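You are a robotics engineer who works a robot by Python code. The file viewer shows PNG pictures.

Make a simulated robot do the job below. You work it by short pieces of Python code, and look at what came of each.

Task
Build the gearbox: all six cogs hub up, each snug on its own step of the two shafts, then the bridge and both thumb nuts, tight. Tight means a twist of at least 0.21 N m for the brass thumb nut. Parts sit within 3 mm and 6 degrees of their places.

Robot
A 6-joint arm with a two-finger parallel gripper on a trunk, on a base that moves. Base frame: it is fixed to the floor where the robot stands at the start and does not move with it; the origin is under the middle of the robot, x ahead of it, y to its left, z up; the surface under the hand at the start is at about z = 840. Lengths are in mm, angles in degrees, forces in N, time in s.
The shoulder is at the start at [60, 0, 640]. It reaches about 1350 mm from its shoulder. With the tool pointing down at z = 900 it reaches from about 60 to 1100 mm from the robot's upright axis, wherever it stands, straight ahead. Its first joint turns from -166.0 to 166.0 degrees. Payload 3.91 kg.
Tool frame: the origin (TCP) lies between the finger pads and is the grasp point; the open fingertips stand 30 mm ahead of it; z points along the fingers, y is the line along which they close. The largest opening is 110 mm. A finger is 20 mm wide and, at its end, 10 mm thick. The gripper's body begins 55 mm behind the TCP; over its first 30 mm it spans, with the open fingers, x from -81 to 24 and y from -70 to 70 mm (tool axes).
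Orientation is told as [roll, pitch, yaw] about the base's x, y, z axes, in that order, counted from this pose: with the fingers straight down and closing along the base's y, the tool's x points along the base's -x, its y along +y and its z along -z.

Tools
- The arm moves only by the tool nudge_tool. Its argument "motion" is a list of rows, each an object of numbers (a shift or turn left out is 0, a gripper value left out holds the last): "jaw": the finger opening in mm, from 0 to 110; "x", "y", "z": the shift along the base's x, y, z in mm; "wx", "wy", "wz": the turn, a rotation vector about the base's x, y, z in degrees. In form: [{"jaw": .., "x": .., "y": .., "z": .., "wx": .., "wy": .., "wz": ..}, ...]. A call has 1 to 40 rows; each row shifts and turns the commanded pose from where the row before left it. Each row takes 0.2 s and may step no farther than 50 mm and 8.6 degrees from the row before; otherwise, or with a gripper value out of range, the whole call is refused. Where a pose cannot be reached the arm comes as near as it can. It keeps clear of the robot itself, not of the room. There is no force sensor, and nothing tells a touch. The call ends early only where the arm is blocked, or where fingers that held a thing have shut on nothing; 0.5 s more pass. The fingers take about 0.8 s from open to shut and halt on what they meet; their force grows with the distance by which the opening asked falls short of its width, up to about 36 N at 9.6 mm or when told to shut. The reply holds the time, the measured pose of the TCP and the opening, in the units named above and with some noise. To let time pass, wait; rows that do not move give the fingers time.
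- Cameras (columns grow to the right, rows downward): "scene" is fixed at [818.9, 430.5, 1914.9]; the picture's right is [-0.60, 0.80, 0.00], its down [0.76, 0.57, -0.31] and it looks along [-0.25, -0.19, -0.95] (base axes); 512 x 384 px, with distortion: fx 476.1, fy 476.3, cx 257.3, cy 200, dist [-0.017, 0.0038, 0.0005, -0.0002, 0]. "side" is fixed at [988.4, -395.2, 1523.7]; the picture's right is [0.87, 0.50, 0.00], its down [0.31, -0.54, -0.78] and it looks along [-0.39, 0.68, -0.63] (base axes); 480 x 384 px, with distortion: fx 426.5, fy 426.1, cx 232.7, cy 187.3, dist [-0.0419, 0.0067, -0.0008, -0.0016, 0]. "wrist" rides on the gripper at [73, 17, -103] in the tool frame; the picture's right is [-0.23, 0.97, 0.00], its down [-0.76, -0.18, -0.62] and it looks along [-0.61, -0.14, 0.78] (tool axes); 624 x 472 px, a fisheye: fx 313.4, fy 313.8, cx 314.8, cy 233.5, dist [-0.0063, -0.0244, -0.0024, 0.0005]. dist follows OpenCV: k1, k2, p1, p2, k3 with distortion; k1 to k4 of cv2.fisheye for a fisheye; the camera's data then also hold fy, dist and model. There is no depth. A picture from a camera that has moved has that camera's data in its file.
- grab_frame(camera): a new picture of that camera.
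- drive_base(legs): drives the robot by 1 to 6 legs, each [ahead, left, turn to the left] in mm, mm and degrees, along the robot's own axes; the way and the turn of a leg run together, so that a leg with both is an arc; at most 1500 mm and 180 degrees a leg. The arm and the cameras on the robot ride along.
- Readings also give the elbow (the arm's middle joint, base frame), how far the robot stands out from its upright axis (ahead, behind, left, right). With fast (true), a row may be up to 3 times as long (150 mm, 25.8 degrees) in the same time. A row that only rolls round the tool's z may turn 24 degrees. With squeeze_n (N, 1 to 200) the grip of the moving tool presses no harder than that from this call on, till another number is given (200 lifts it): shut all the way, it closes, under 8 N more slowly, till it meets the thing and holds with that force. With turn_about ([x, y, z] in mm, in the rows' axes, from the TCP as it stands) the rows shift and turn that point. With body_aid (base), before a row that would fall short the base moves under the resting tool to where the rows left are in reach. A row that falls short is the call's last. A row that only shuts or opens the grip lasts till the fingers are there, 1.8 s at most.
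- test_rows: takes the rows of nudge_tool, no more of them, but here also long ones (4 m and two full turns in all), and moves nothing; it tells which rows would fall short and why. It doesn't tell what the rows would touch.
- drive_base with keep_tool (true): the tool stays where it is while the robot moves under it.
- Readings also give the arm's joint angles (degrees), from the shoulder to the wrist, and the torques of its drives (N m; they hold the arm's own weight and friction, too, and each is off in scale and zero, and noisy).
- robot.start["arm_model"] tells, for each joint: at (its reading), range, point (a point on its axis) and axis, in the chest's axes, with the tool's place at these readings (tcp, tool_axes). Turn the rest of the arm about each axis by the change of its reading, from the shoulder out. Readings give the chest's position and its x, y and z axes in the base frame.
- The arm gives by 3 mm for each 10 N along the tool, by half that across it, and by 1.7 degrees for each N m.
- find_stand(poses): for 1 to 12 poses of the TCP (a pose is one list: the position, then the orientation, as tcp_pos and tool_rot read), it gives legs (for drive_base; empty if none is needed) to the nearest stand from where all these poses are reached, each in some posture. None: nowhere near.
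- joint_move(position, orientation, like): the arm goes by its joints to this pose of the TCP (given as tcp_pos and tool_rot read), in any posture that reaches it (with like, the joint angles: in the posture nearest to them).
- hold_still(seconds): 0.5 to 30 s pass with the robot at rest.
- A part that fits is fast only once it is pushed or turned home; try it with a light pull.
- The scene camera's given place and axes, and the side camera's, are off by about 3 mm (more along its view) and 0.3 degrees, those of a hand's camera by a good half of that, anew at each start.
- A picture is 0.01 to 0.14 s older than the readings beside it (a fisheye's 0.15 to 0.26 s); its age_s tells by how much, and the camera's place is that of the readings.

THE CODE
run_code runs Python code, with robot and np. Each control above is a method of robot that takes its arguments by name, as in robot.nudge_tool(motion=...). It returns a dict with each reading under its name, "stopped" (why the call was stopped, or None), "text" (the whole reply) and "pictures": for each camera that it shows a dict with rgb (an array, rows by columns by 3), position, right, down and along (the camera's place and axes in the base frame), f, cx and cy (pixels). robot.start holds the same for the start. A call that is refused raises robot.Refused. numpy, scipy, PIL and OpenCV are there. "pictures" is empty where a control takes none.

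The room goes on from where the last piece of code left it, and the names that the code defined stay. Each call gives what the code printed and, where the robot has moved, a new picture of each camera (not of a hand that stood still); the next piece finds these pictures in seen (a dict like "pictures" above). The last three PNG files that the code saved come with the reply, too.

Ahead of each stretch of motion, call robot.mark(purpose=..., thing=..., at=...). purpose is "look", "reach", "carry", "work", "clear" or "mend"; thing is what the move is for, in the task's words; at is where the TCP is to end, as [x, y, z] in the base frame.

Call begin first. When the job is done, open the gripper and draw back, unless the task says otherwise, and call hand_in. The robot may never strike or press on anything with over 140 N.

Request:
begin()

```text
The code runs in /workdir/runs/start0.
time: 0.0
tcp_pos: [619.3, 254.8, 1182.7]
tool_rot: [-0.1, 0.1, 0.0]
grip_width: 109.9
joint angles: [-24.5, 3.9, 0.0, 73.8, -0.1, 102.2, 24.5]
joint torques: [-1.01, -22.19, -1.44, -25.0, 0.17, -0.3, -0.07]
elbow: [138.4, 36.1, 1226.8]
robot x, y, heading: [-0.2, -0.2, 0.0]
stands out: [742.0, 305.0, 325.0, 305.0]
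chest position: [61.8, 1.8, 639.5]
chest axes: [[1.0, 0.0, -0.0031], [0.0, 1.0, -0.001], [0.0031, 0.001, 1.0]]
at 0 s; pictures: scene, wrist, side
```

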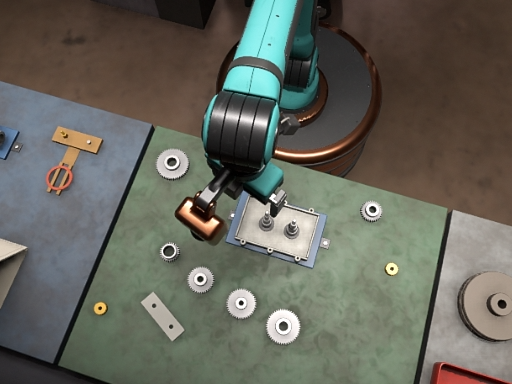

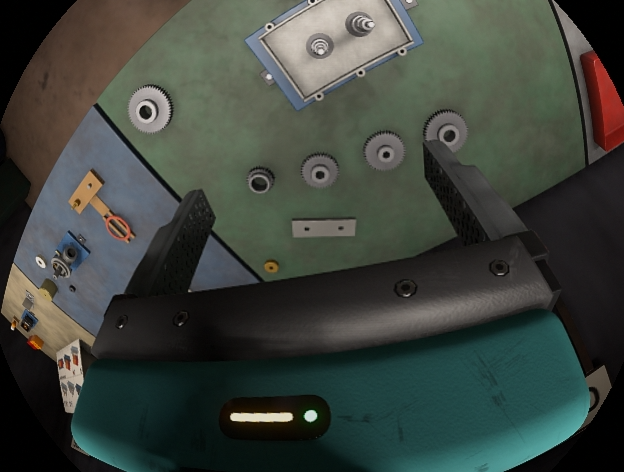

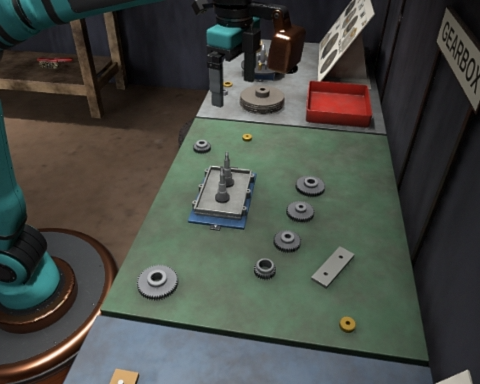

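```python
import numpy as np, cv2
from PIL import Image
s=robot.start
print({k:v for k,v in s.items() if k not in('pictures',)})
for n,p in s['pictures'].items():
    print(n,{k:v for k,v in p.items() if k!='rgb'})
    Image.fromarray(p['rgb']).resize((p['rgb'].shape[1]*3,p['rgb'].shape[0]*3),Image.LANCZOS).save(n+'.png')
```

```text
{'stopped': None, 'text': 'time: 0.0\ntcp_pos: [619.3, 254.8, 1182.7]\ntool_rot: [-0.1, 0.1, 0.0]\ngrip_width: 109.9\njoint angles: [-24.5, 3.9, 0.0, 73.8, -0.1, 102.2, 24.5]\njoint torques: [-1.01, -22.19, -1.44, -25.0, 0.17, -0.3, -0.07]\nelbow: [138.4, 36.1, 1226.8]\nrobot x, y, heading: [-0.2, -0.2, 0.0]\nstands out: [742.0, 305.0, 325.0, 305.0]\nchest position: [61.8, 1.8, 639.5]\nchest axes: [[1.0, 0.0, -0.0031], [0.0, 1.0, -0.001], [0.0031, 0.001, 1.0]]', 'time': 0.0, 'tcp_pos': [619.3, 254.8, 1182.7], 'tool_rot': [-0.1, 0.1, 0.0], 'grip_width': 109.9, 'joint angles': [-24.5, 3.9, 0.0, 73.8, -0.1, 102.2, 24.5], 'joint torques': [-1.01, -22.19, -1.44, -25.0, 0.17, -0.3, -0.07], 'elbow': [138.4, 36.1, 1226.8], 'robot x, y, heading': [-0.2, -0.2, 0.0], 'stands out': [742.0, 305.0, 325.0, 305.0], 'chest position': [61.8, 1.8, 639.5], 'chest axes': [[1.0, 0.0, -0.0031], [0.0, 1.0, -0.001], [0.0031, 0.001, 1.0]], 'arm_model': {'at': [-24.54, 3.85, 0.0, 73.8, -0.05, 102.23, 24.53], 'range': [[-164.0, 164.0], [-84.0, 118.0], [0.0, 0.0], [2.0, 147.0], [-164.0, 164.0], [-115.0, 115.0], [-172.0, 172.0]], 'point': [[-1.5, -0.5, -149.3], [-2.0, -0.6, 0.7], [8.4, 4.2, 178.2], [74.4, 34.5, 589.3], [220.8, 101.4, 672.5], [551.2, 252.3, 753.2], [551.5, 252.4, 683.2]], 'axis': [[0.0031, 0.001, -1.0], [-0.4154, 0.9096, -0.0004], [0.0, 0.0, 0.0], [-0.4154, 0.9096, -0.0004], [0.8879, 0.4056, 0.2169], [-0.4152, 0.9097, -0.0013], [0.0052, 0.001, -1.0]], 'slides':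 [False, False, False, False, False, False, False], 'tcp': [552.3, 252.5, 548.2], 'tool_axes': [[-1.0, 0.0, -0.0052], [0.0, 1.0, 0.001], [0.0052, 0.001, -1.0]]}}
scene {'position': array([ 818.9,  430.5, 1914.9]), 'right': array([-0.5989,  0.8008,  0.    ]), 'down': array([ 0.7604,  0.5686, -0.3137]), 'along': array([-0.2512, -0.1879, -0.9495]), 'f': 476.1, 'cx': 257.3, 'cy': 200.0, 'fy': 476.3, 'dist': array([-0.017 ,  0.0038,  0.0005, -0.0002,  0.    ]), 'model': 'radial', 'age_s': 0.025}
wrist {'position': array([ 546.3,  270.1, 1285.4]), 'right': array([ 0.2277,  0.9738, -0.0032]), 'down': array([ 0.7625, -0.1763,  0.6225]), 'along': array([ 0.6056, -0.1441, -0.7826]), 'f': 313.4, 'cx': 314.8, 'cy': 233.5, 'fy': 313.8, 'dist': array([-0.0063, -0.0244, -0.0024,  0.0005]), 'model': 'fisheye', 'age_s': 0.193}
side {'position': array([ 988.4, -395.2, 1523.7]), 'right': array([0.8677, 0.4972, 0.    ]), 'down': array([ 0.3112, -0.5431, -0.7799]), 'along': array([-0.3877,  0.6767, -0.6259]), 'f': 426.5, 'cx': 232.7, 'cy': 187.3, 'fy': 426.1, 'dist': array([-0.0419,  0.0067, -0.0008, -0.0016,  0.    ]), 'model': 'radial', 'age_s': 0.02}
at 0 s; pictures: scene.png, wrist.png, side.png
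```

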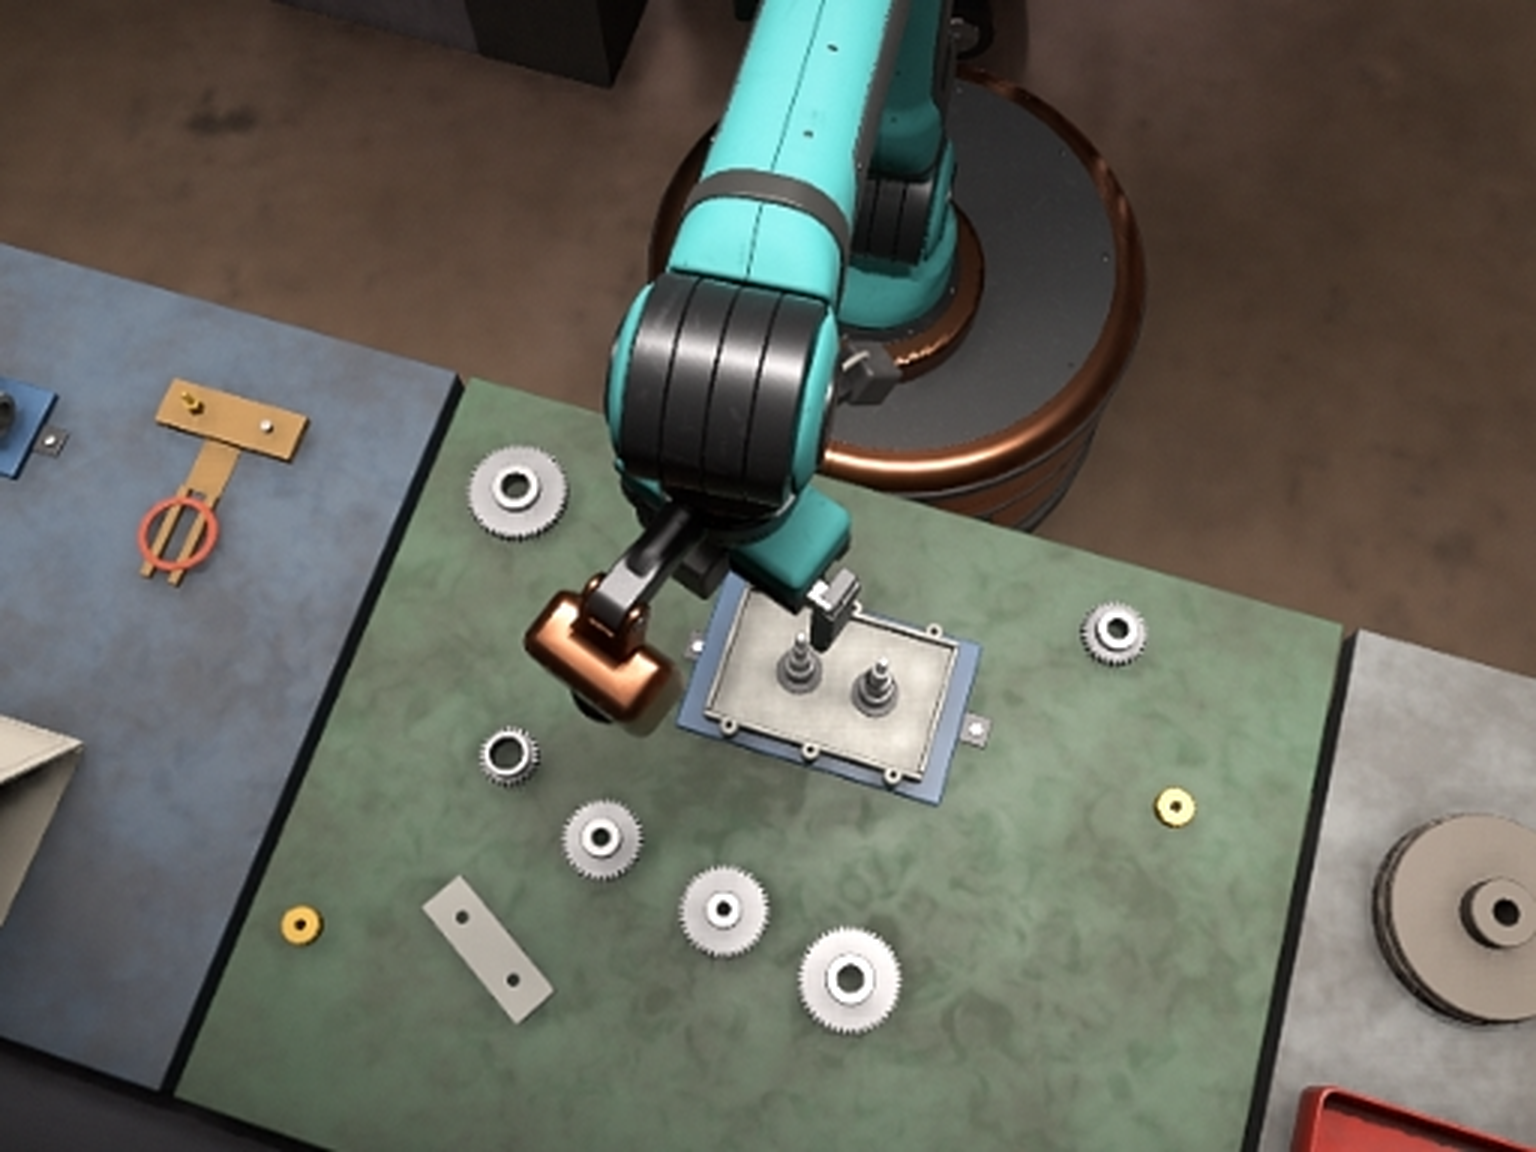

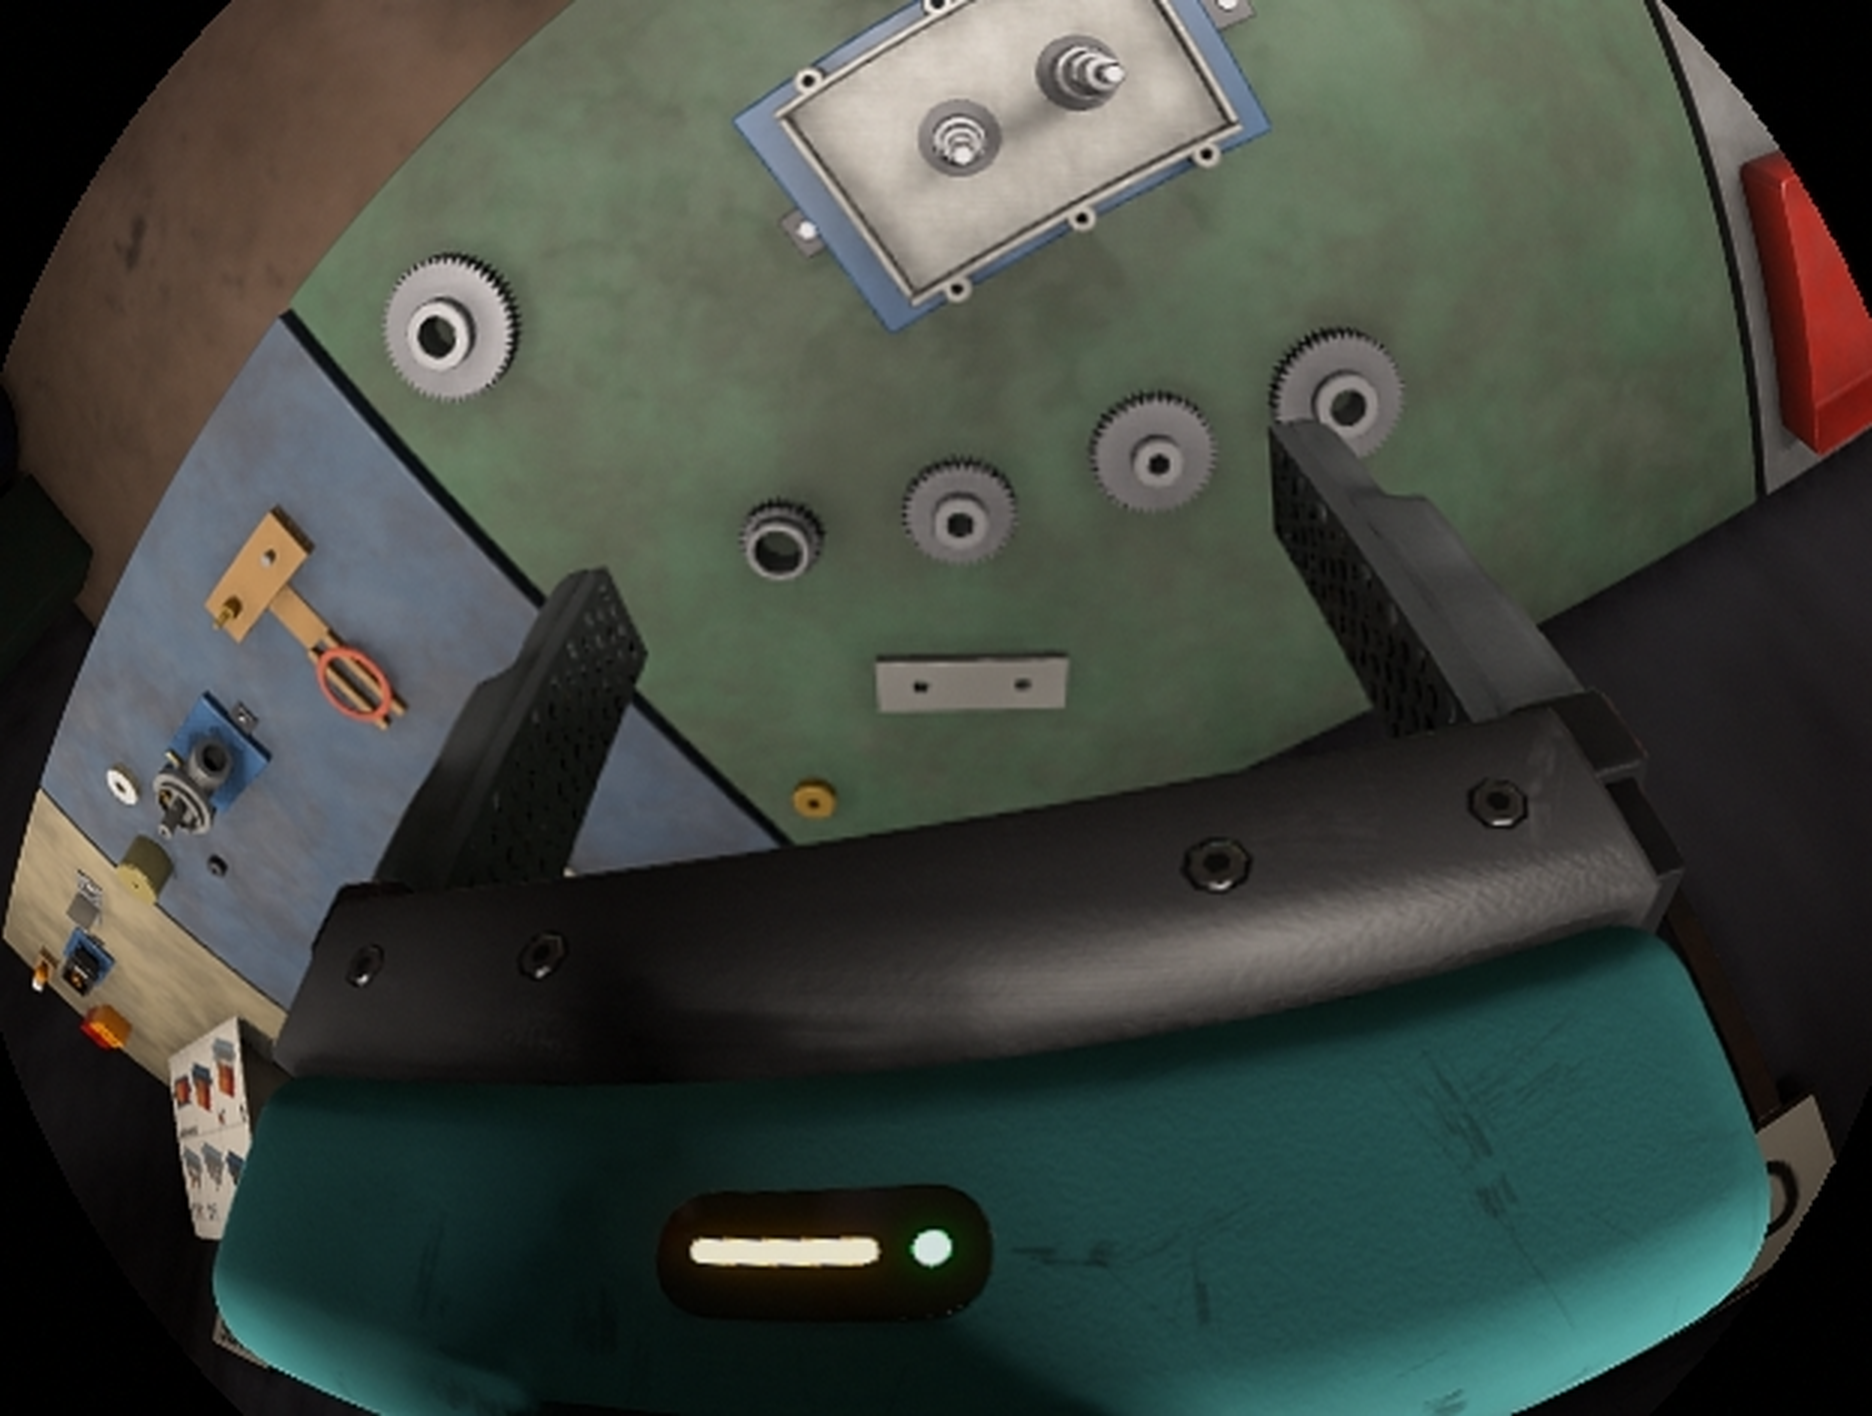

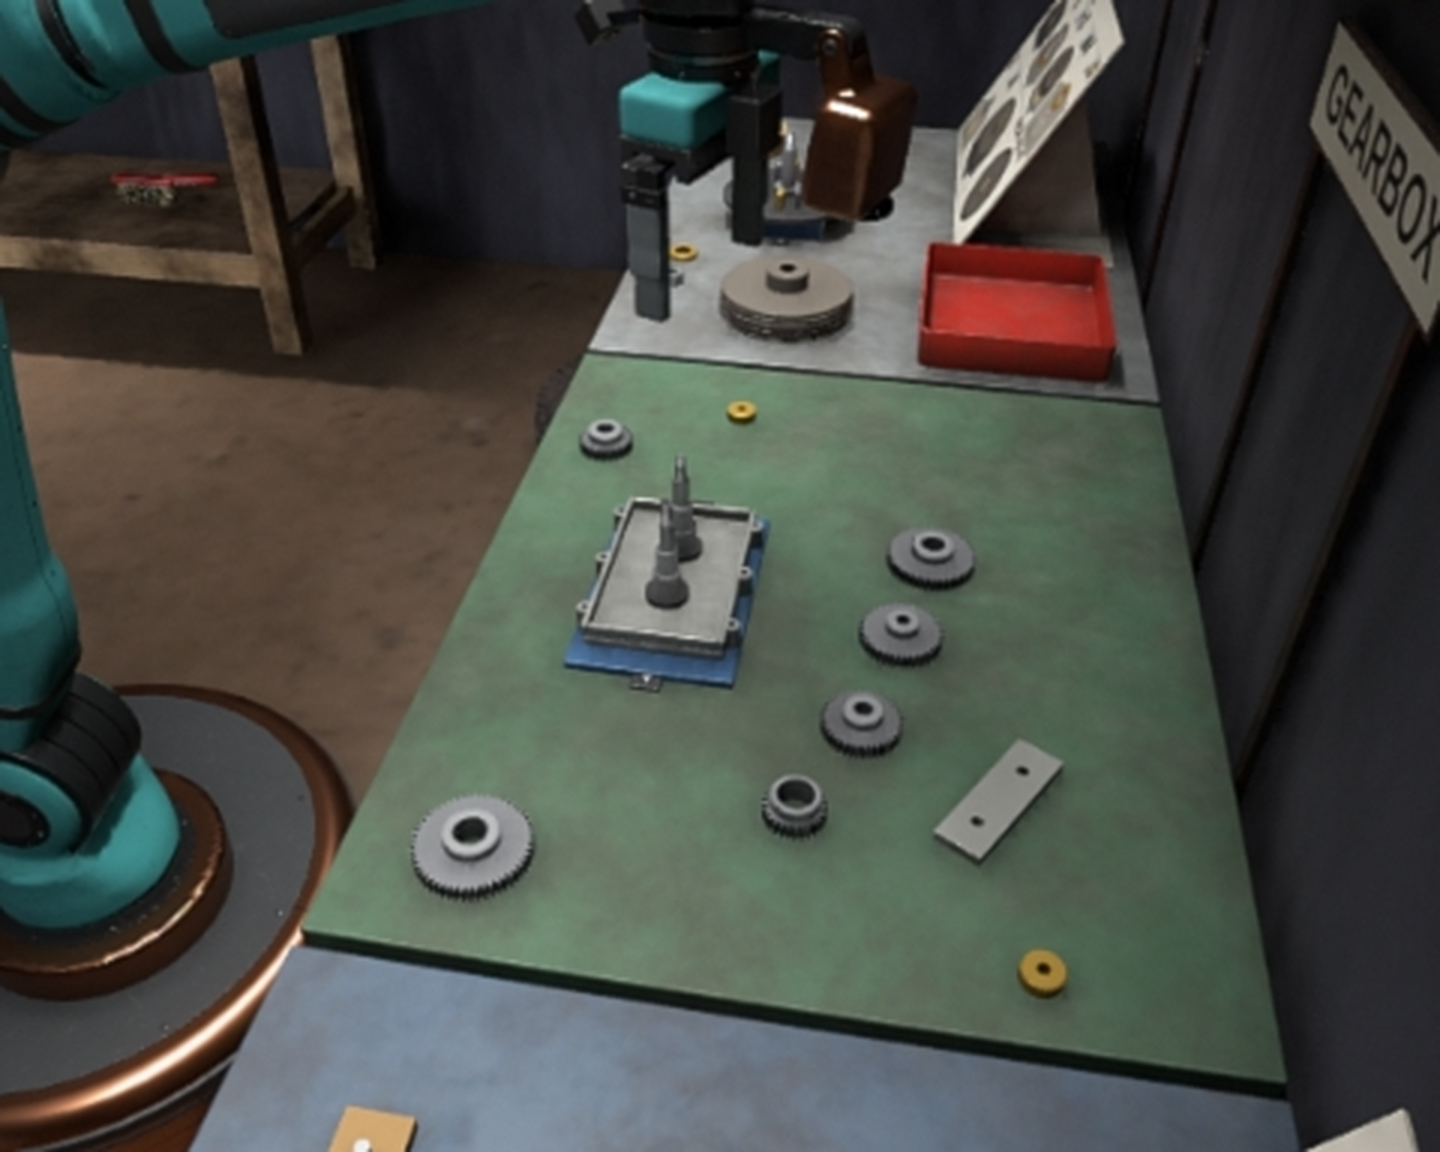

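```python
from scipy.spatial.transform import Rotation as Rot
from scipy.optimize import least_squares
def Rc(p): return np.array([p['right'],p['down'],p['along']])
def proj(p,X):
    X=np.atleast_2d(np.asarray(X,float)); c=(X-p['position'])@Rc(p).T
    d=p['dist']
    if p['model']=='fisheye':
        r=np.hypot(c[:,0],c[:,1]); th=np.arctan2(r,c[:,2])
        td=th*(1+d[0]*th**2+d[1]*th**4+d[2]*th**6+d[3]*th**8)
        x=c[:,0]/np.maximum(r,1e-9)*td; y=c[:,1]/np.maximum(r,1e-9)*td
    else:
        a=c[:,0]/c[:,2]; b=c[:,1]/c[:,2]; r2=a*a+b*b
        k=1+d[0]*r2+d[1]*r2**2+d[4]*r2**3
        x=a*k+2*d[2]*a*b+d[3]*(r2+2*a*a); y=b*k+d[2]*(r2+2*b*b)+2*d[3]*a*b
    return np.c_[p['f']*x+p['cx'],p['fy']*y+p['cy']]
def ray(p,uv):
    uv=np.atleast_2d(np.asarray(uv,float)); K=np.array([[p['f'],0,p['cx']],[0,p['fy'],p['cy']],[0,0,1]])
    if p['model']=='fisheye': n=cv2.fisheye.undistortPoints(uv.reshape(-1,1,2),K,np.array(p['dist'],float)).reshape(-1,2)
    else: n=cv2.undistortPoints(uv.reshape(-1,1,2),K,np.array(p['dist'],float)).reshape(-1,2)
    v=np.c_[n,np.ones(len(n))]@Rc(p); return v/np.linalg.norm(v,axis=1)[:,None]
def onz(p,uv,z):
    v=ray(p,uv); t=(z-p['position'][2])/v[:,2]; return p['position']+v*t[:,None]
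def tri(obs):
    A=np.zeros((3,3));b=np.zeros(3)
    for p,uv in obs:
        v=ray(p,uv)[0]; M=np.eye(3)-np.outer(v,v); A+=M; b+=M@p['position']
    X=np.linalg.solve(A,b); return X,[np.round(proj(p,X)[0]-uv,2) for p,uv in obs]
def grab(cam,n=6):
    ps=[robot.grab_frame(camera=cam)['pictures'][cam] for _ in range(n)]
    q=dict(ps[-1]); q['rgb']=np.mean([p['rgb'].astype(np.float32) for p in ps],0)
    for k in('position','right','down','along'): q[k]=np.mean([p[k] for p in ps],0)
    q['spread']=np.std([p['position'] for p in ps],0)
    return q
def crop(p,u,v,w,h,sc,name=None,gain=1,gam=1):
    im=p['rgb'].astype(np.float32)
    M=np.array([[1/sc,0,u-w/2],[0,1/sc,v-h/2]])
    o=cv2.warpAffine(im,M,(int(w*sc),int(h*sc)),flags=cv2.INTER_CUBIC|cv2.WARP_INVERSE_MAP)
    o=(255*(np.clip(o*gain,0,255)/255)**gam).astype(np.uint8)
    if name: Image.fromarray(o).save(name)
    return o
def ortho(p,c,z,half,sc,name=None,gam=1):
    # top view: right=+x, up=+y
    n=int(2*half*sc); g=(np.arange(n)-n/2)/sc
    X,Y=np.meshgrid(c[0]+g,c[1]-g)
    uv=proj(p,np.c_[X.ravel(),Y.ravel(),np.full(X.size,z)]).astype(np.float32)
    o=cv2.remap(p['rgb'].astype(np.float32),uv[:,0].reshape(n,n),uv[:,1].reshape(n,n),cv2.INTER_CUBIC)
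    o=(255*(np.clip(o,0,255)/255)**gam).astype(np.uint8)
    if name: Image.fromarray(o).save(name)
    return o
r=robot.grab_frame(camera='wrist'); print(r['text'], r.keys())
P0={c:grab(c,8) for c in('scene','side','wrist')}
print(P0['wrist']['spread'],P0['wrist']['position'])
crop(P0['side'],224,185,90,90,12,'a.png')
crop(P0['wrist'],340,45,130,90,10,'b.png')
crop(P0['wrist'],355,155,250,110,6,'c.png')
```

```text
taken dict_keys(['stopped', 'text', 'taken', 'pictures'])
[1.13686838e-13 5.68434189e-14 2.27373675e-13] [ 546.3  270.1 1285.4]
at 0 s; pictures: a.png, b.png, c.png
```

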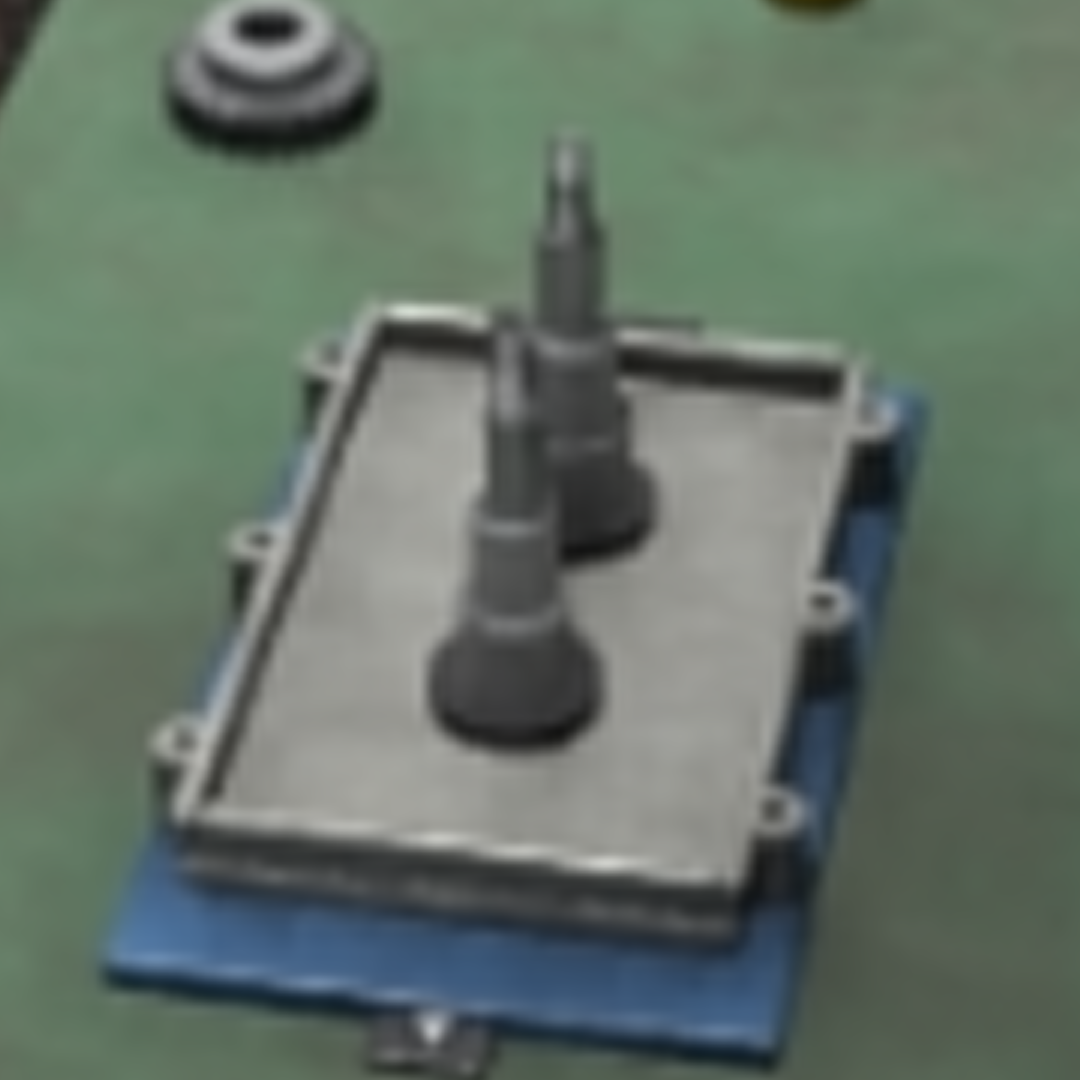

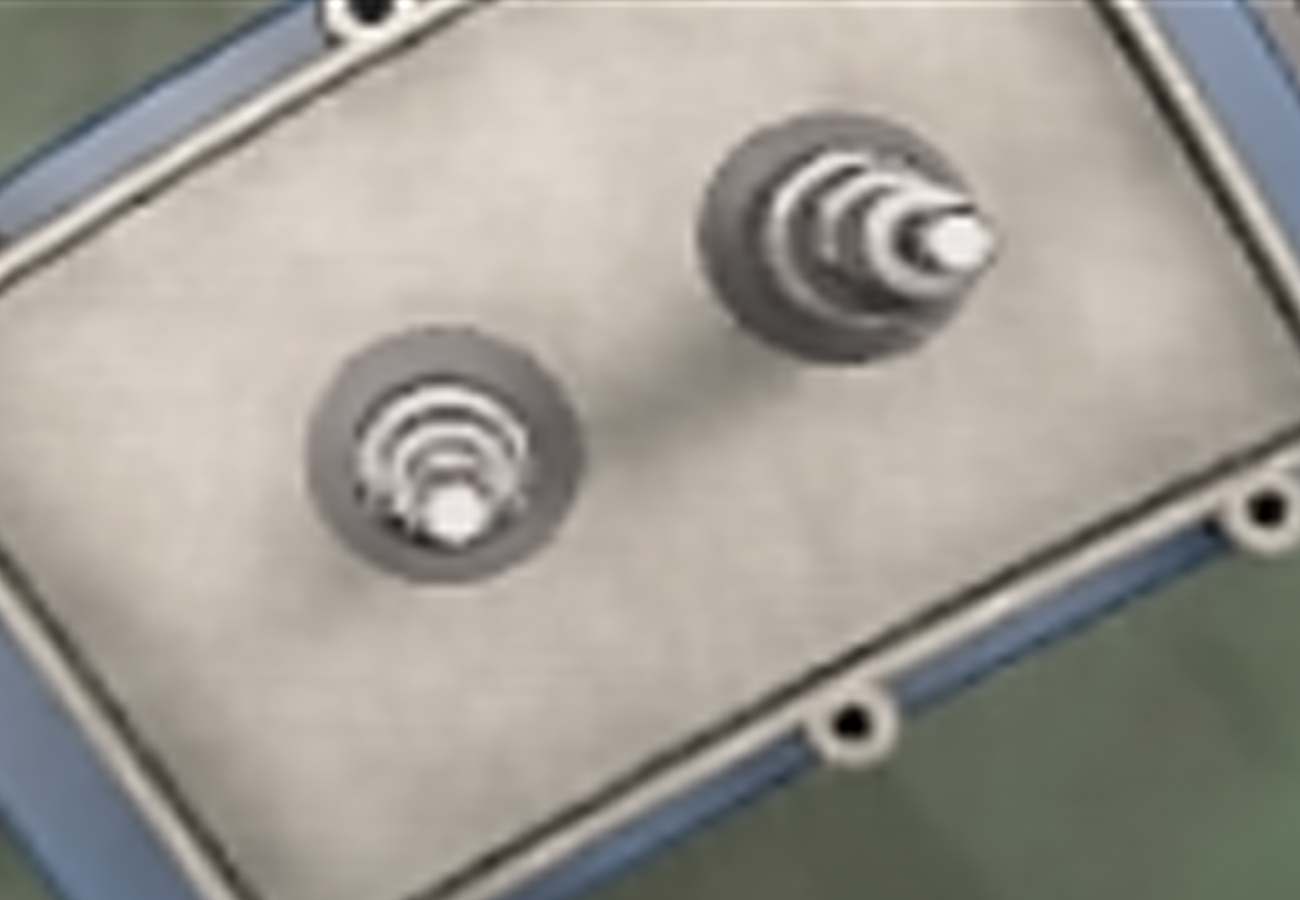

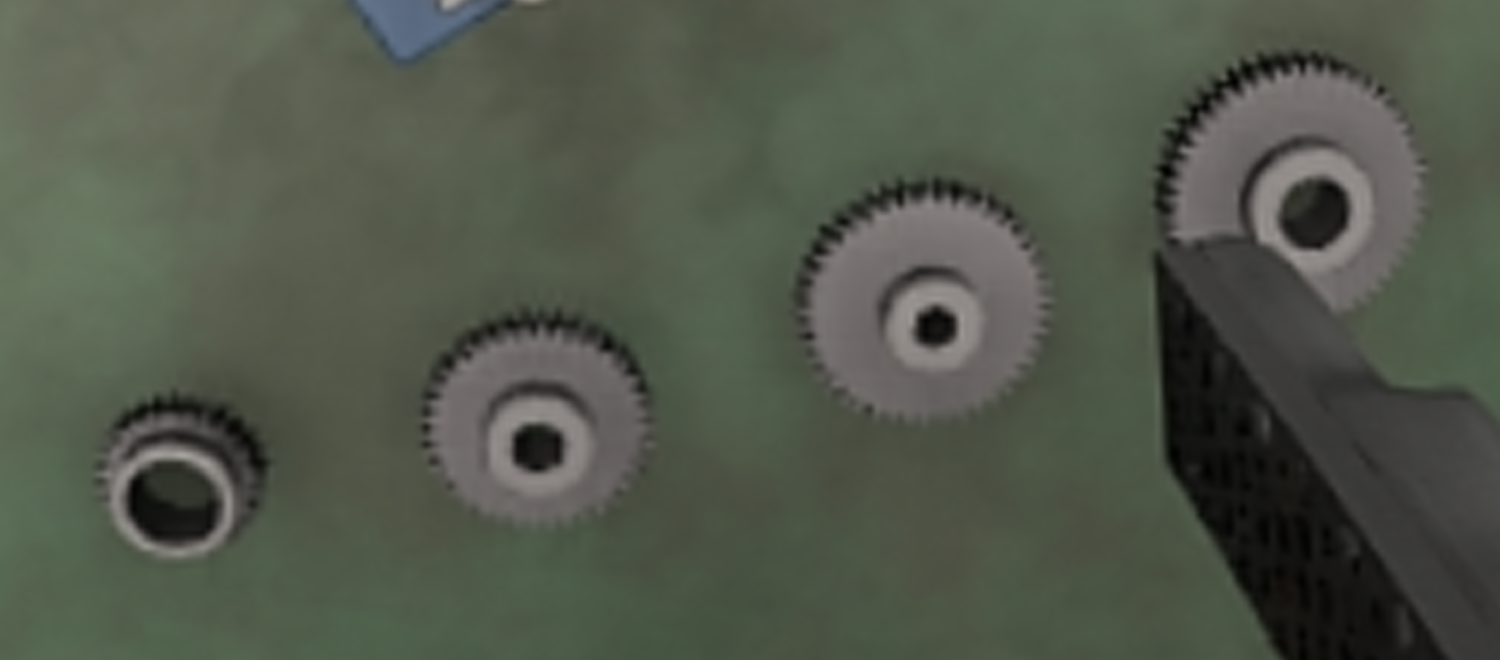

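```python
sc,sd,wr=P0['scene'],P0['side'],P0['wrist']
f=lambda u,v:np.array([(u+.5)/3-.5,(v+.5)/3-.5])
pts={'A':[(sc,f(516,487)),(wr,f(438,336)),(sd,f(470,831))],
'B':[(sc,f(507,754)),(wr,f(777,550)),(sd,f(795,793))],
'C':[(sc,f(600,837)),(wr,f(960,524)),(sd,f(863,708))],
'D':[(sc,f(723,909)),(wr,f(1158,464)),(sd,f(903,620))],
'E':[(sc,f(850,978)),(wr,f(1348,407)),(sd,f(933,543))],
'F':[(sc,f(1117,628)),(sd,f(605,427))],
'S1':[(sc,f(802,637)),(wr,np.array([275+45.5,51.5])),(sd,np.array([179+510/12,140+322/12]))],
'S2':[(sc,f(882,664)),(wr,np.array([275+96,24.2])),(sd,np.array([179+570/12,140+145/12]))],
'h1':[(sc,f(462,916)),(wr,f(921,686)),(sd,f(977,821))],
'h2':[(sc,f(513,980)),(wr,f(1022,684)),(sd,f(1022,771))],
'n1':[(sc,f(300,925)),(wr,f(814,803)),(sd,f(1043,969))],
'n2':[(sc,f(1176,806)),(sd,f(741,409))],
'l1':[(sc,f(729,724)),(wr,f(957,289)),(sd,f(733,624))],
'l2':[(sc,f(810,750)),(wr,f(1082,217)),(sd,f(745,572))],
'l3':[(sc,f(892,776)),(wr,f(1206,153)),(sd,f(756,524))],
}
X0={}
for k,o in pts.items():
    X,e=tri(o); X0[k]=X; print(k,X.round(1),e)
rows=[]
for p in (sc,wr,sd):
    rows.append(np.hstack([ortho(p,X0[k],X0[k][2],50,3) for k in 'ABCDEF']))
Image.fromarray(np.vstack(rows)).save('a.png')
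```

```text
A [5.880e+02 2.000e-01 8.641e+02] [array([-0.71,  0.06]), array([ 0.81, -0.52]), array([-0.45, -0.38])]
B [757.1 133.5 863.9] [array([-0.76, -0.32]), array([2.19, 0.48]), array([-1.24,  0.12])]
C [764.2 228.7 864.7] [array([-0.84, -0.1 ]), array([2.16, 0.49]), array([-1.23,  0.24])]
D [751.8 332.3 864.3] [array([-1.09, -0.03]), array([2.54, 0.41]), array([-1.19,  0.4 ])]
E [736.2 434.2 865. ] [array([-1.15,  0.05]), array([2.64, 0.43]), array([-1.07,  0.59])]
F [401.8 448.3 867.5] [array([-0.11,  0.35]), array([-0.26, -0.12])]
S1 [575.8 270.8 955. ] [array([-1.29,  0.07]), array([ 2.7 , -0.84]), array([-0.68, -0.08])]
S2 [556.6 327.1 954.7] [array([-0.89, -0.49]), array([ 2.99, -0.08]), array([-0.37,  0.31])]
h1 [869.7 181.6 851. ] [array([-0.98,  0.2 ]), array([1.79, 0.47]), array([-1.68,  0.21])]
h2 [881.9 240.  850.5] [array([-1.14, -0.08]), array([2.15, 0.4 ]), array([-1.43,  0.38])]
n1 [945.4  91.  853. ] [array([-1.11, -0.02]), array([1.75, 0.36]), array([-1.81,  0.16])]
n2 [488.1 558.9 854.5] [array([-0.16,  0.46]), array([-0.33, -0.13])]
l1 [642.7 254.5 873.6] [array([-1.19,  0.37]), array([ 2.28, -0.14]), array([-1.28, -0.12])]
l2 [621.5 314.5 873.2] [array([-0.98,  0.06]), array([2.47, 0.18]), array([-1.01,  0.14])]
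l3 [600.4 374.2 873.8] [array([-0.98, -0.29]), array([2.99, 0.34]), array([-0.8 ,  0.42])]
at 0 s; pictures: a.png
```

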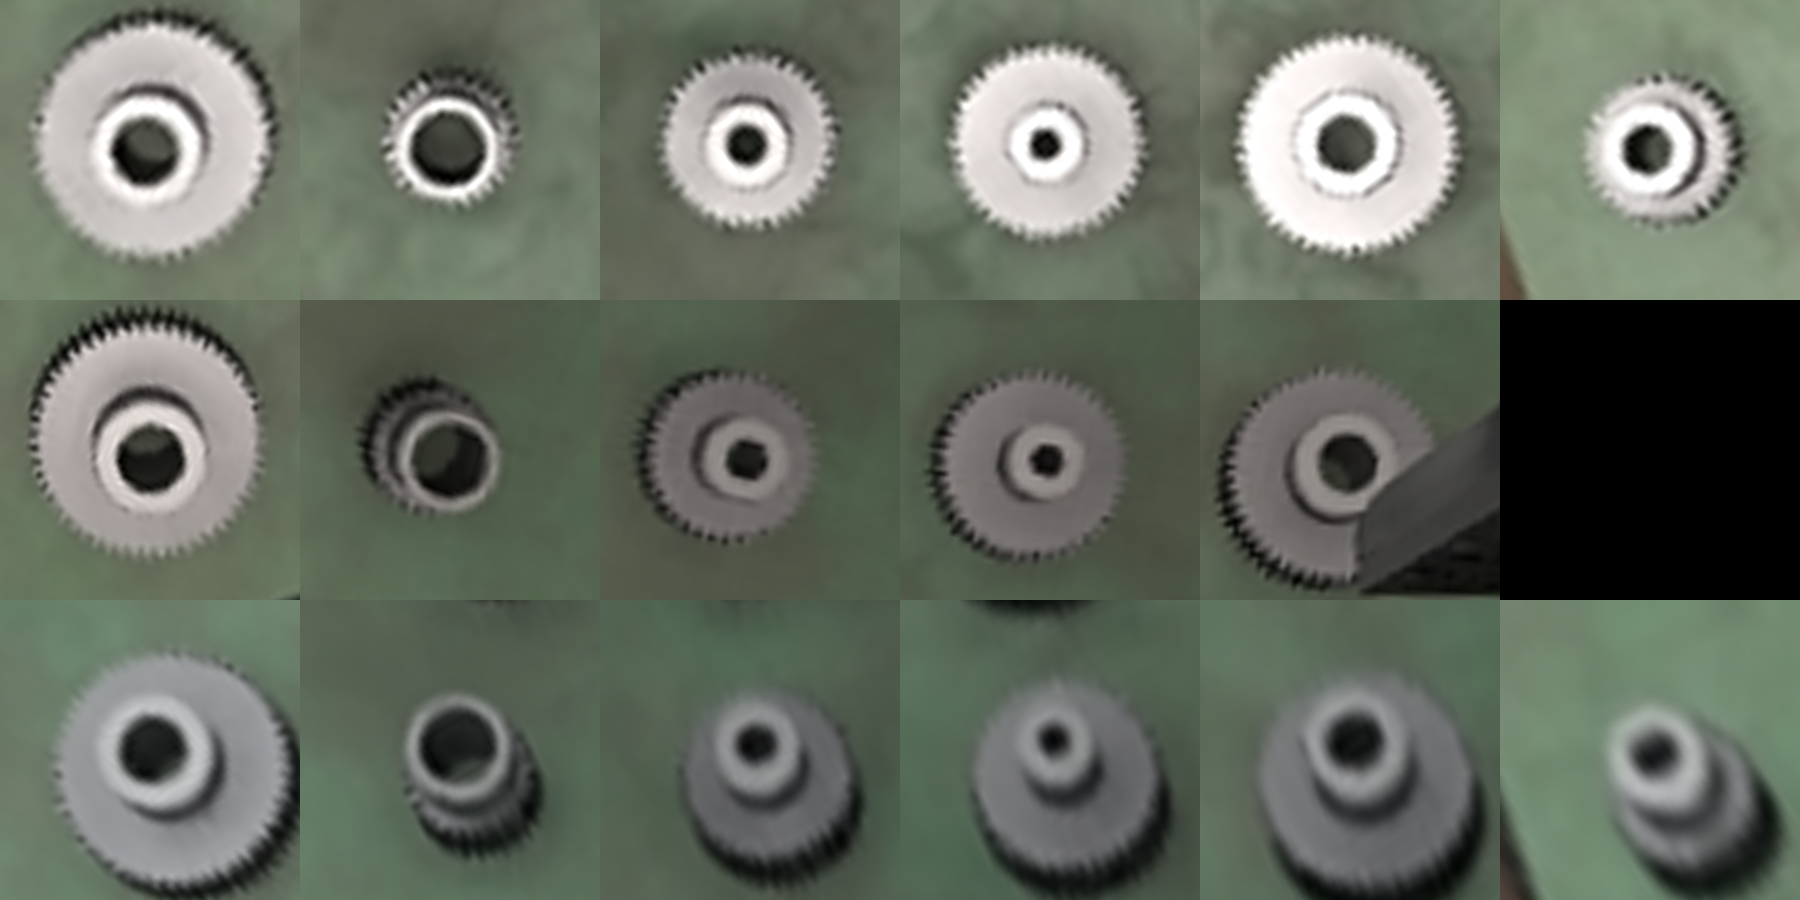

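```python
R0=np.diag([-1.,1,-1])
def Rtool(rot): return Rot.from_euler('xyz',rot,degrees=True).as_matrix()@R0
cmd=np.array([619.3,254.8,1182.7,0.0]); jaw_cmd=110.
LOG=[]; FR={}
def send(rows,**kw):
    global last
    r=robot.nudge_tool(motion=rows,**kw); last=r
    LOG.append((cmd.copy(),{k:v for k,v in r.items() if k!='pictures'}))
    print('t',r['time'],'cmd',cmd.round(2),'pos',r['tcp_pos'],'rot',r['tool_rot'],'w',r['grip_width'],'tq',r['joint torques'],'stop',r['stopped'])
    return r
def mkrows(wps,jaw=None,v=40.,w=7.5,nmin=2,ease=True):
    W=np.vstack([cmd]+[np.asarray(x,float) for x in wps])
    d=np.diff(W,axis=0); L=np.maximum(np.linalg.norm(d[:,:3],axis=1)/v,np.abs(d[:,3])/w)+1e-9
    S=np.r_[0,np.cumsum(L)]
    n=max(nmin,int(np.ceil(S[-1]+(1.0 if ease else 0))))
    wt=np.ones(n)
    if ease and n>=3: wt[0]=wt[-1]=.5
    t=np.r_[0,np.cumsum(wt)]/wt.sum()*S[-1]
    Q=np.c_[[np.interp(t,S,W[:,i]) for i in range(4)]].T
    rows=[]
    for i,e in enumerate(np.diff(Q,axis=0)):
        row=dict(x=float(e[0]),y=float(e[1]),z=float(e[2]),wz=float(e[3]))
        if jaw is not None: row['jaw']=float(jaw)
        rows.append(row)
    return rows,W[-1]
def go(*wps,jaw=None,v=40.,w=7.5,nmin=2,ease=True,**kw):
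    global cmd,jaw_cmd
    rows,end=mkrows(wps,jaw,v,w,nmin,ease)
    old=cmd.copy(); cmd=end.copy()
    try: r=send(rows,**kw)
    except robot.Refused: cmd=old; raise
    if jaw is not None: jaw_cmd=jaw
    return r
def snap(name,n=5):
    p=grab('wrist',n); p['cmd']=cmd.copy(); p['tcp']=np.array(last['tcp_pos']); p['rot']=np.array(last['tool_rot']); p['w']=last['grip_width']; p['q']=np.array(last['joint angles']); FR[name]=p; return p
wr['cmd']=cmd.copy(); wr['tcp']=np.array(s['tcp_pos']); wr['rot']=np.array(s['tool_rot']); wr['w']=109.9; wr['q']=np.array(s['joint angles']); FR['f0']=wr
np.set_printoptions(suppress=True,linewidth=170)
robot.mark(purpose='reach',thing='largest cog',at=[588,0,886])
r=go([604,130,1050,42],jaw=60)
print(r['text'])
p=snap('f1'); print(p['spread'],p['position'],r['pictures']['wrist']['position'] if r['pictures'] else None)
u=proj(p,[566,299,905])[0]; print(u)
crop(p,u[0],u[1],170,130,8,'a.png')
```

```text
t 2.8 cmd [ 604.  130. 1050.   42.] pos [601.1, 128.5, 1051.4] rot [0.0, 0.2, 41.9] w 59.5 tq [-0.42, -15.75, -1.37, -26.84, 0.34, -0.24, -0.08] stop None
time: 2.8
tcp_pos: [601.1, 128.5, 1051.4]
tool_rot: [0.0, 0.2, 41.9]
grip_width: 59.5
joint angles: [-13.5, -4.0, 0.0, 96.3, -0.1, 87.7, -28.4]
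joint torques: [-0.42, -15.75, -1.37, -26.84, 0.34, -0.24, -0.08]
elbow: [64.8, 3.6, 1235.0]
joints allow a turn about the tool's z of: [200.0, -140.0]
robot x, y, heading: [-0.2, -0.2, 0.0]
stands out: [715.0, 305.0, 305.0, 305.0]
chest position: [61.4, 1.5, 639.5]
chest axes: [[1.0, 0.0, -0.0026], [0.0, 1.0, -0.0004], [0.0026, 0.0004, 1.0]]
[0. 0. 0.] [ 536.2   92.7 1155.8] None
[482.85613549 175.60716592]
at 3 s; pictures: scene, wrist, side, a.png
```

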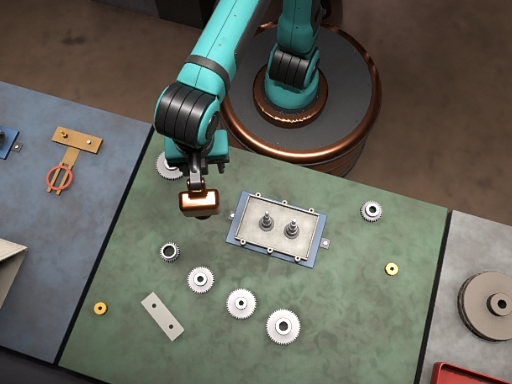

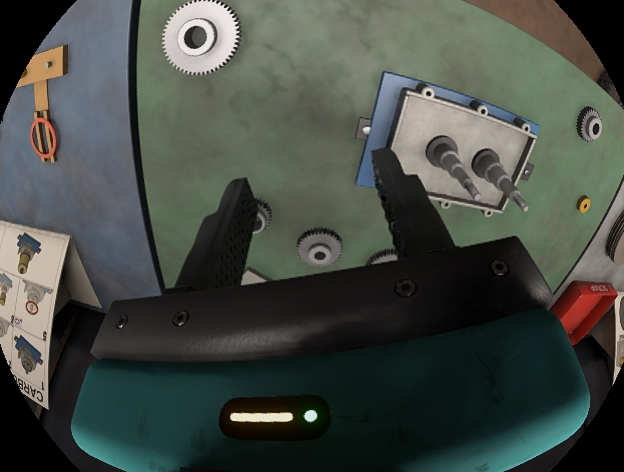

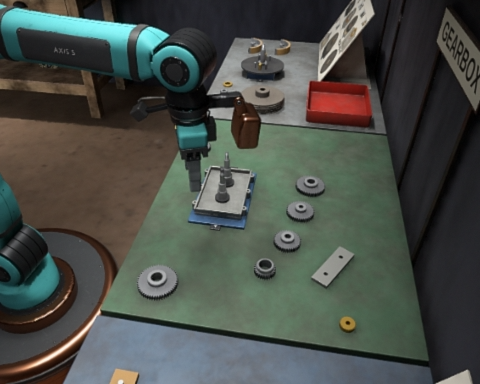

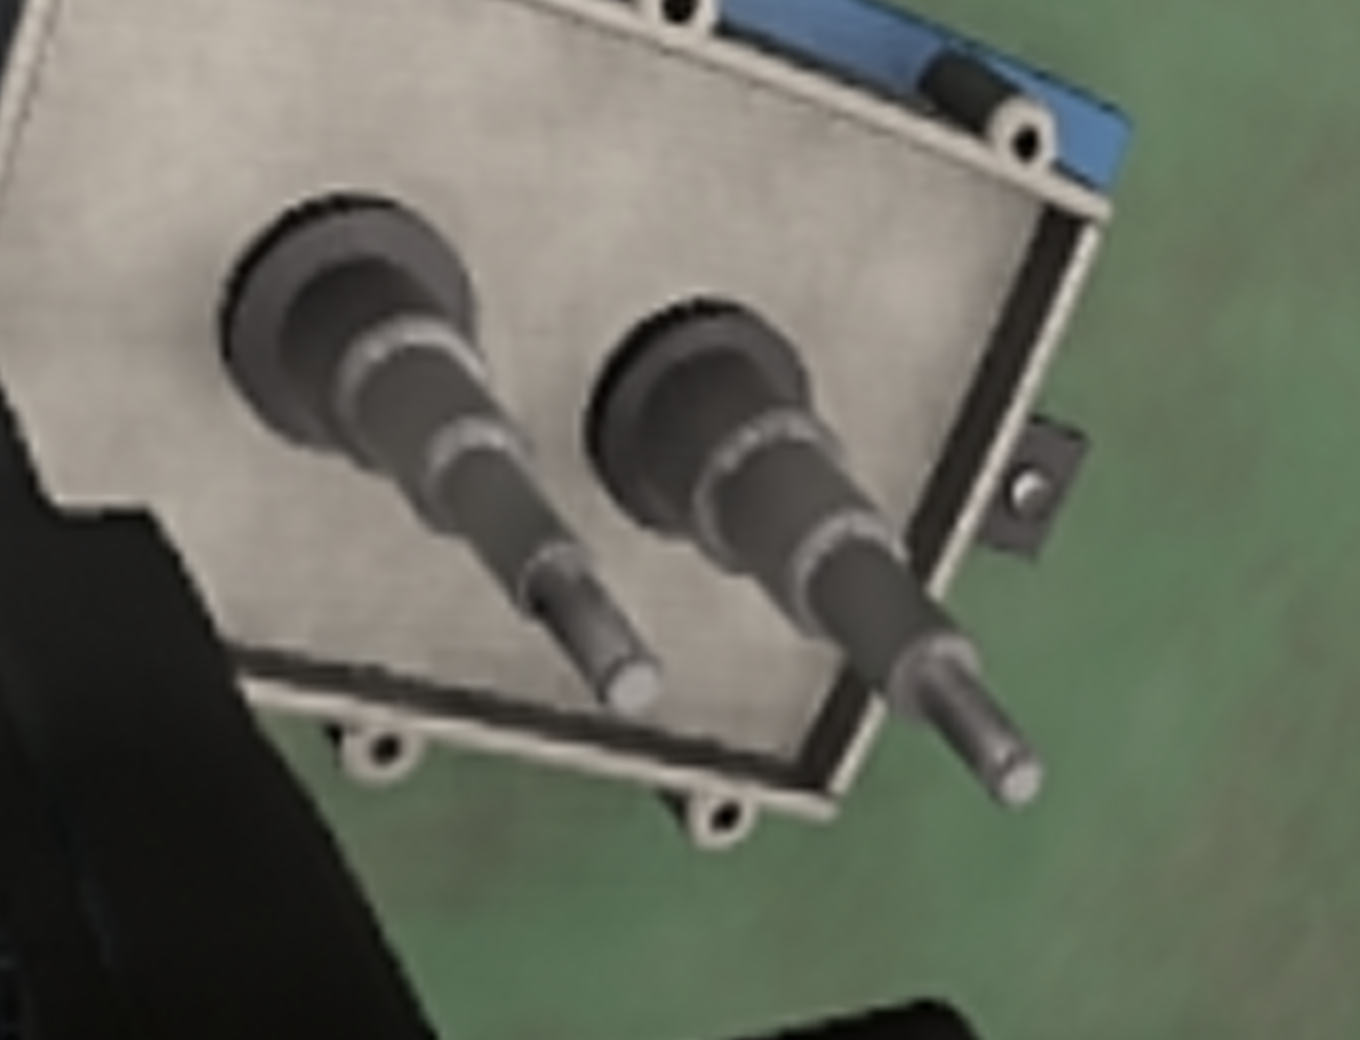

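```python
p=FR['f1']; u0=u-np.array([85,65])
g=lambda a,b:u0+np.array([a,b])/8
w0=lambda a,b:np.array([275+a/10,b/10])
for k,o in {'S1':[(wr,w0(455,515)),(p,g(631,686))],'S2':[(wr,w0(960,243)),(p,g(1020,779))],'l2':[(wr,w0(853,722)),(p,g(385,747))],'l3':[(wr,w0(1266,509)),(p,g(724,816))],'l4':[(wr,f(808,79)),(p,np.array([428,92]))],'A':[(wr,f(438,336)),(p,np.array([196,37.5]))],'C':[(wr,f(960,524)),(p,np.array([320,256]))]}.items():
    print(k,*tri(o))
def sideview(p,c,z0,z1,half,sc):
    d=np.array([c[0],c[1],0])-np.array([*p['position'][:2],0]); d/=np.linalg.norm(d); e=np.array([d[1],-d[0],0])
    a=np.arange(-half,half,1/sc); z=np.arange(z1,z0,-1/sc); A,Z=np.meshgrid(a,z)
    X=np.c_[c[0]+A.ravel()*e[0],c[1]+A.ravel()*e[1],Z.ravel()]
    uv=proj(p,X).astype(np.float32)
    o=cv2.remap(p['rgb'].astype(np.float32),uv[:,0].reshape(A.shape),uv[:,1].reshape(A.shape),cv2.INTER_CUBIC)
    o=np.clip(o*1.3,0,255).astype(np.uint8).copy()
    for zz in range(int(z0/5+1)*5,int(z1),5):
        y=int((z1-zz)*sc); cv2.line(o,(0,y),(20,y),(255,255,0),1); cv2.line(o,(int(half*sc)-3,y),(int(half*sc)+3,y),(255,255,0),1); cv2.putText(o,str(zz),(22,y+4),0,.45,(255,255,0),1)
    return o
S1=tri([(wr,w0(455,515)),(p,g(631,686))])[0];S2=tri([(wr,w0(960,243)),(p,g(1020,779))])[0]
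Image.fromarray(np.hstack([sideview(p,S,840,965,28,10) for S in(S1,S2)])).save('a.png')
crop(p,200,40,100,80,12,'b.png')
```

```text
S1 [576.75137474 267.88193672 954.23910646] [array([0.09, 0.57]), array([ 0.46, -0.54])]
S2 [556.77748926 324.14134408 954.14449966] [array([0.09, 0.38]), array([ 0.26, -0.33])]
l2 [621.97432023 311.28500504 872.49496769] [array([0.05, 0.66]), array([ 0.5 , -0.56])]
l3 [600.68333769 370.1294398  873.62751664] [array([0.07, 0.59]), array([ 0.41, -0.47])]
l4 [533.93523169 213.19354294 870.53084569] [array([0.14, 0.48]), array([ 0.41, -0.52])]
A [588.88406165  -0.24377607 866.72025847] [array([0.01, 0.65]), array([ 0.76, -0.8 ])]
C [762.37044597 225.47476103 867.82465414] [array([-0.14,  0.82]), array([ 0.74, -0.7 ])]
at 3 s; pictures: a.png, b.png
```

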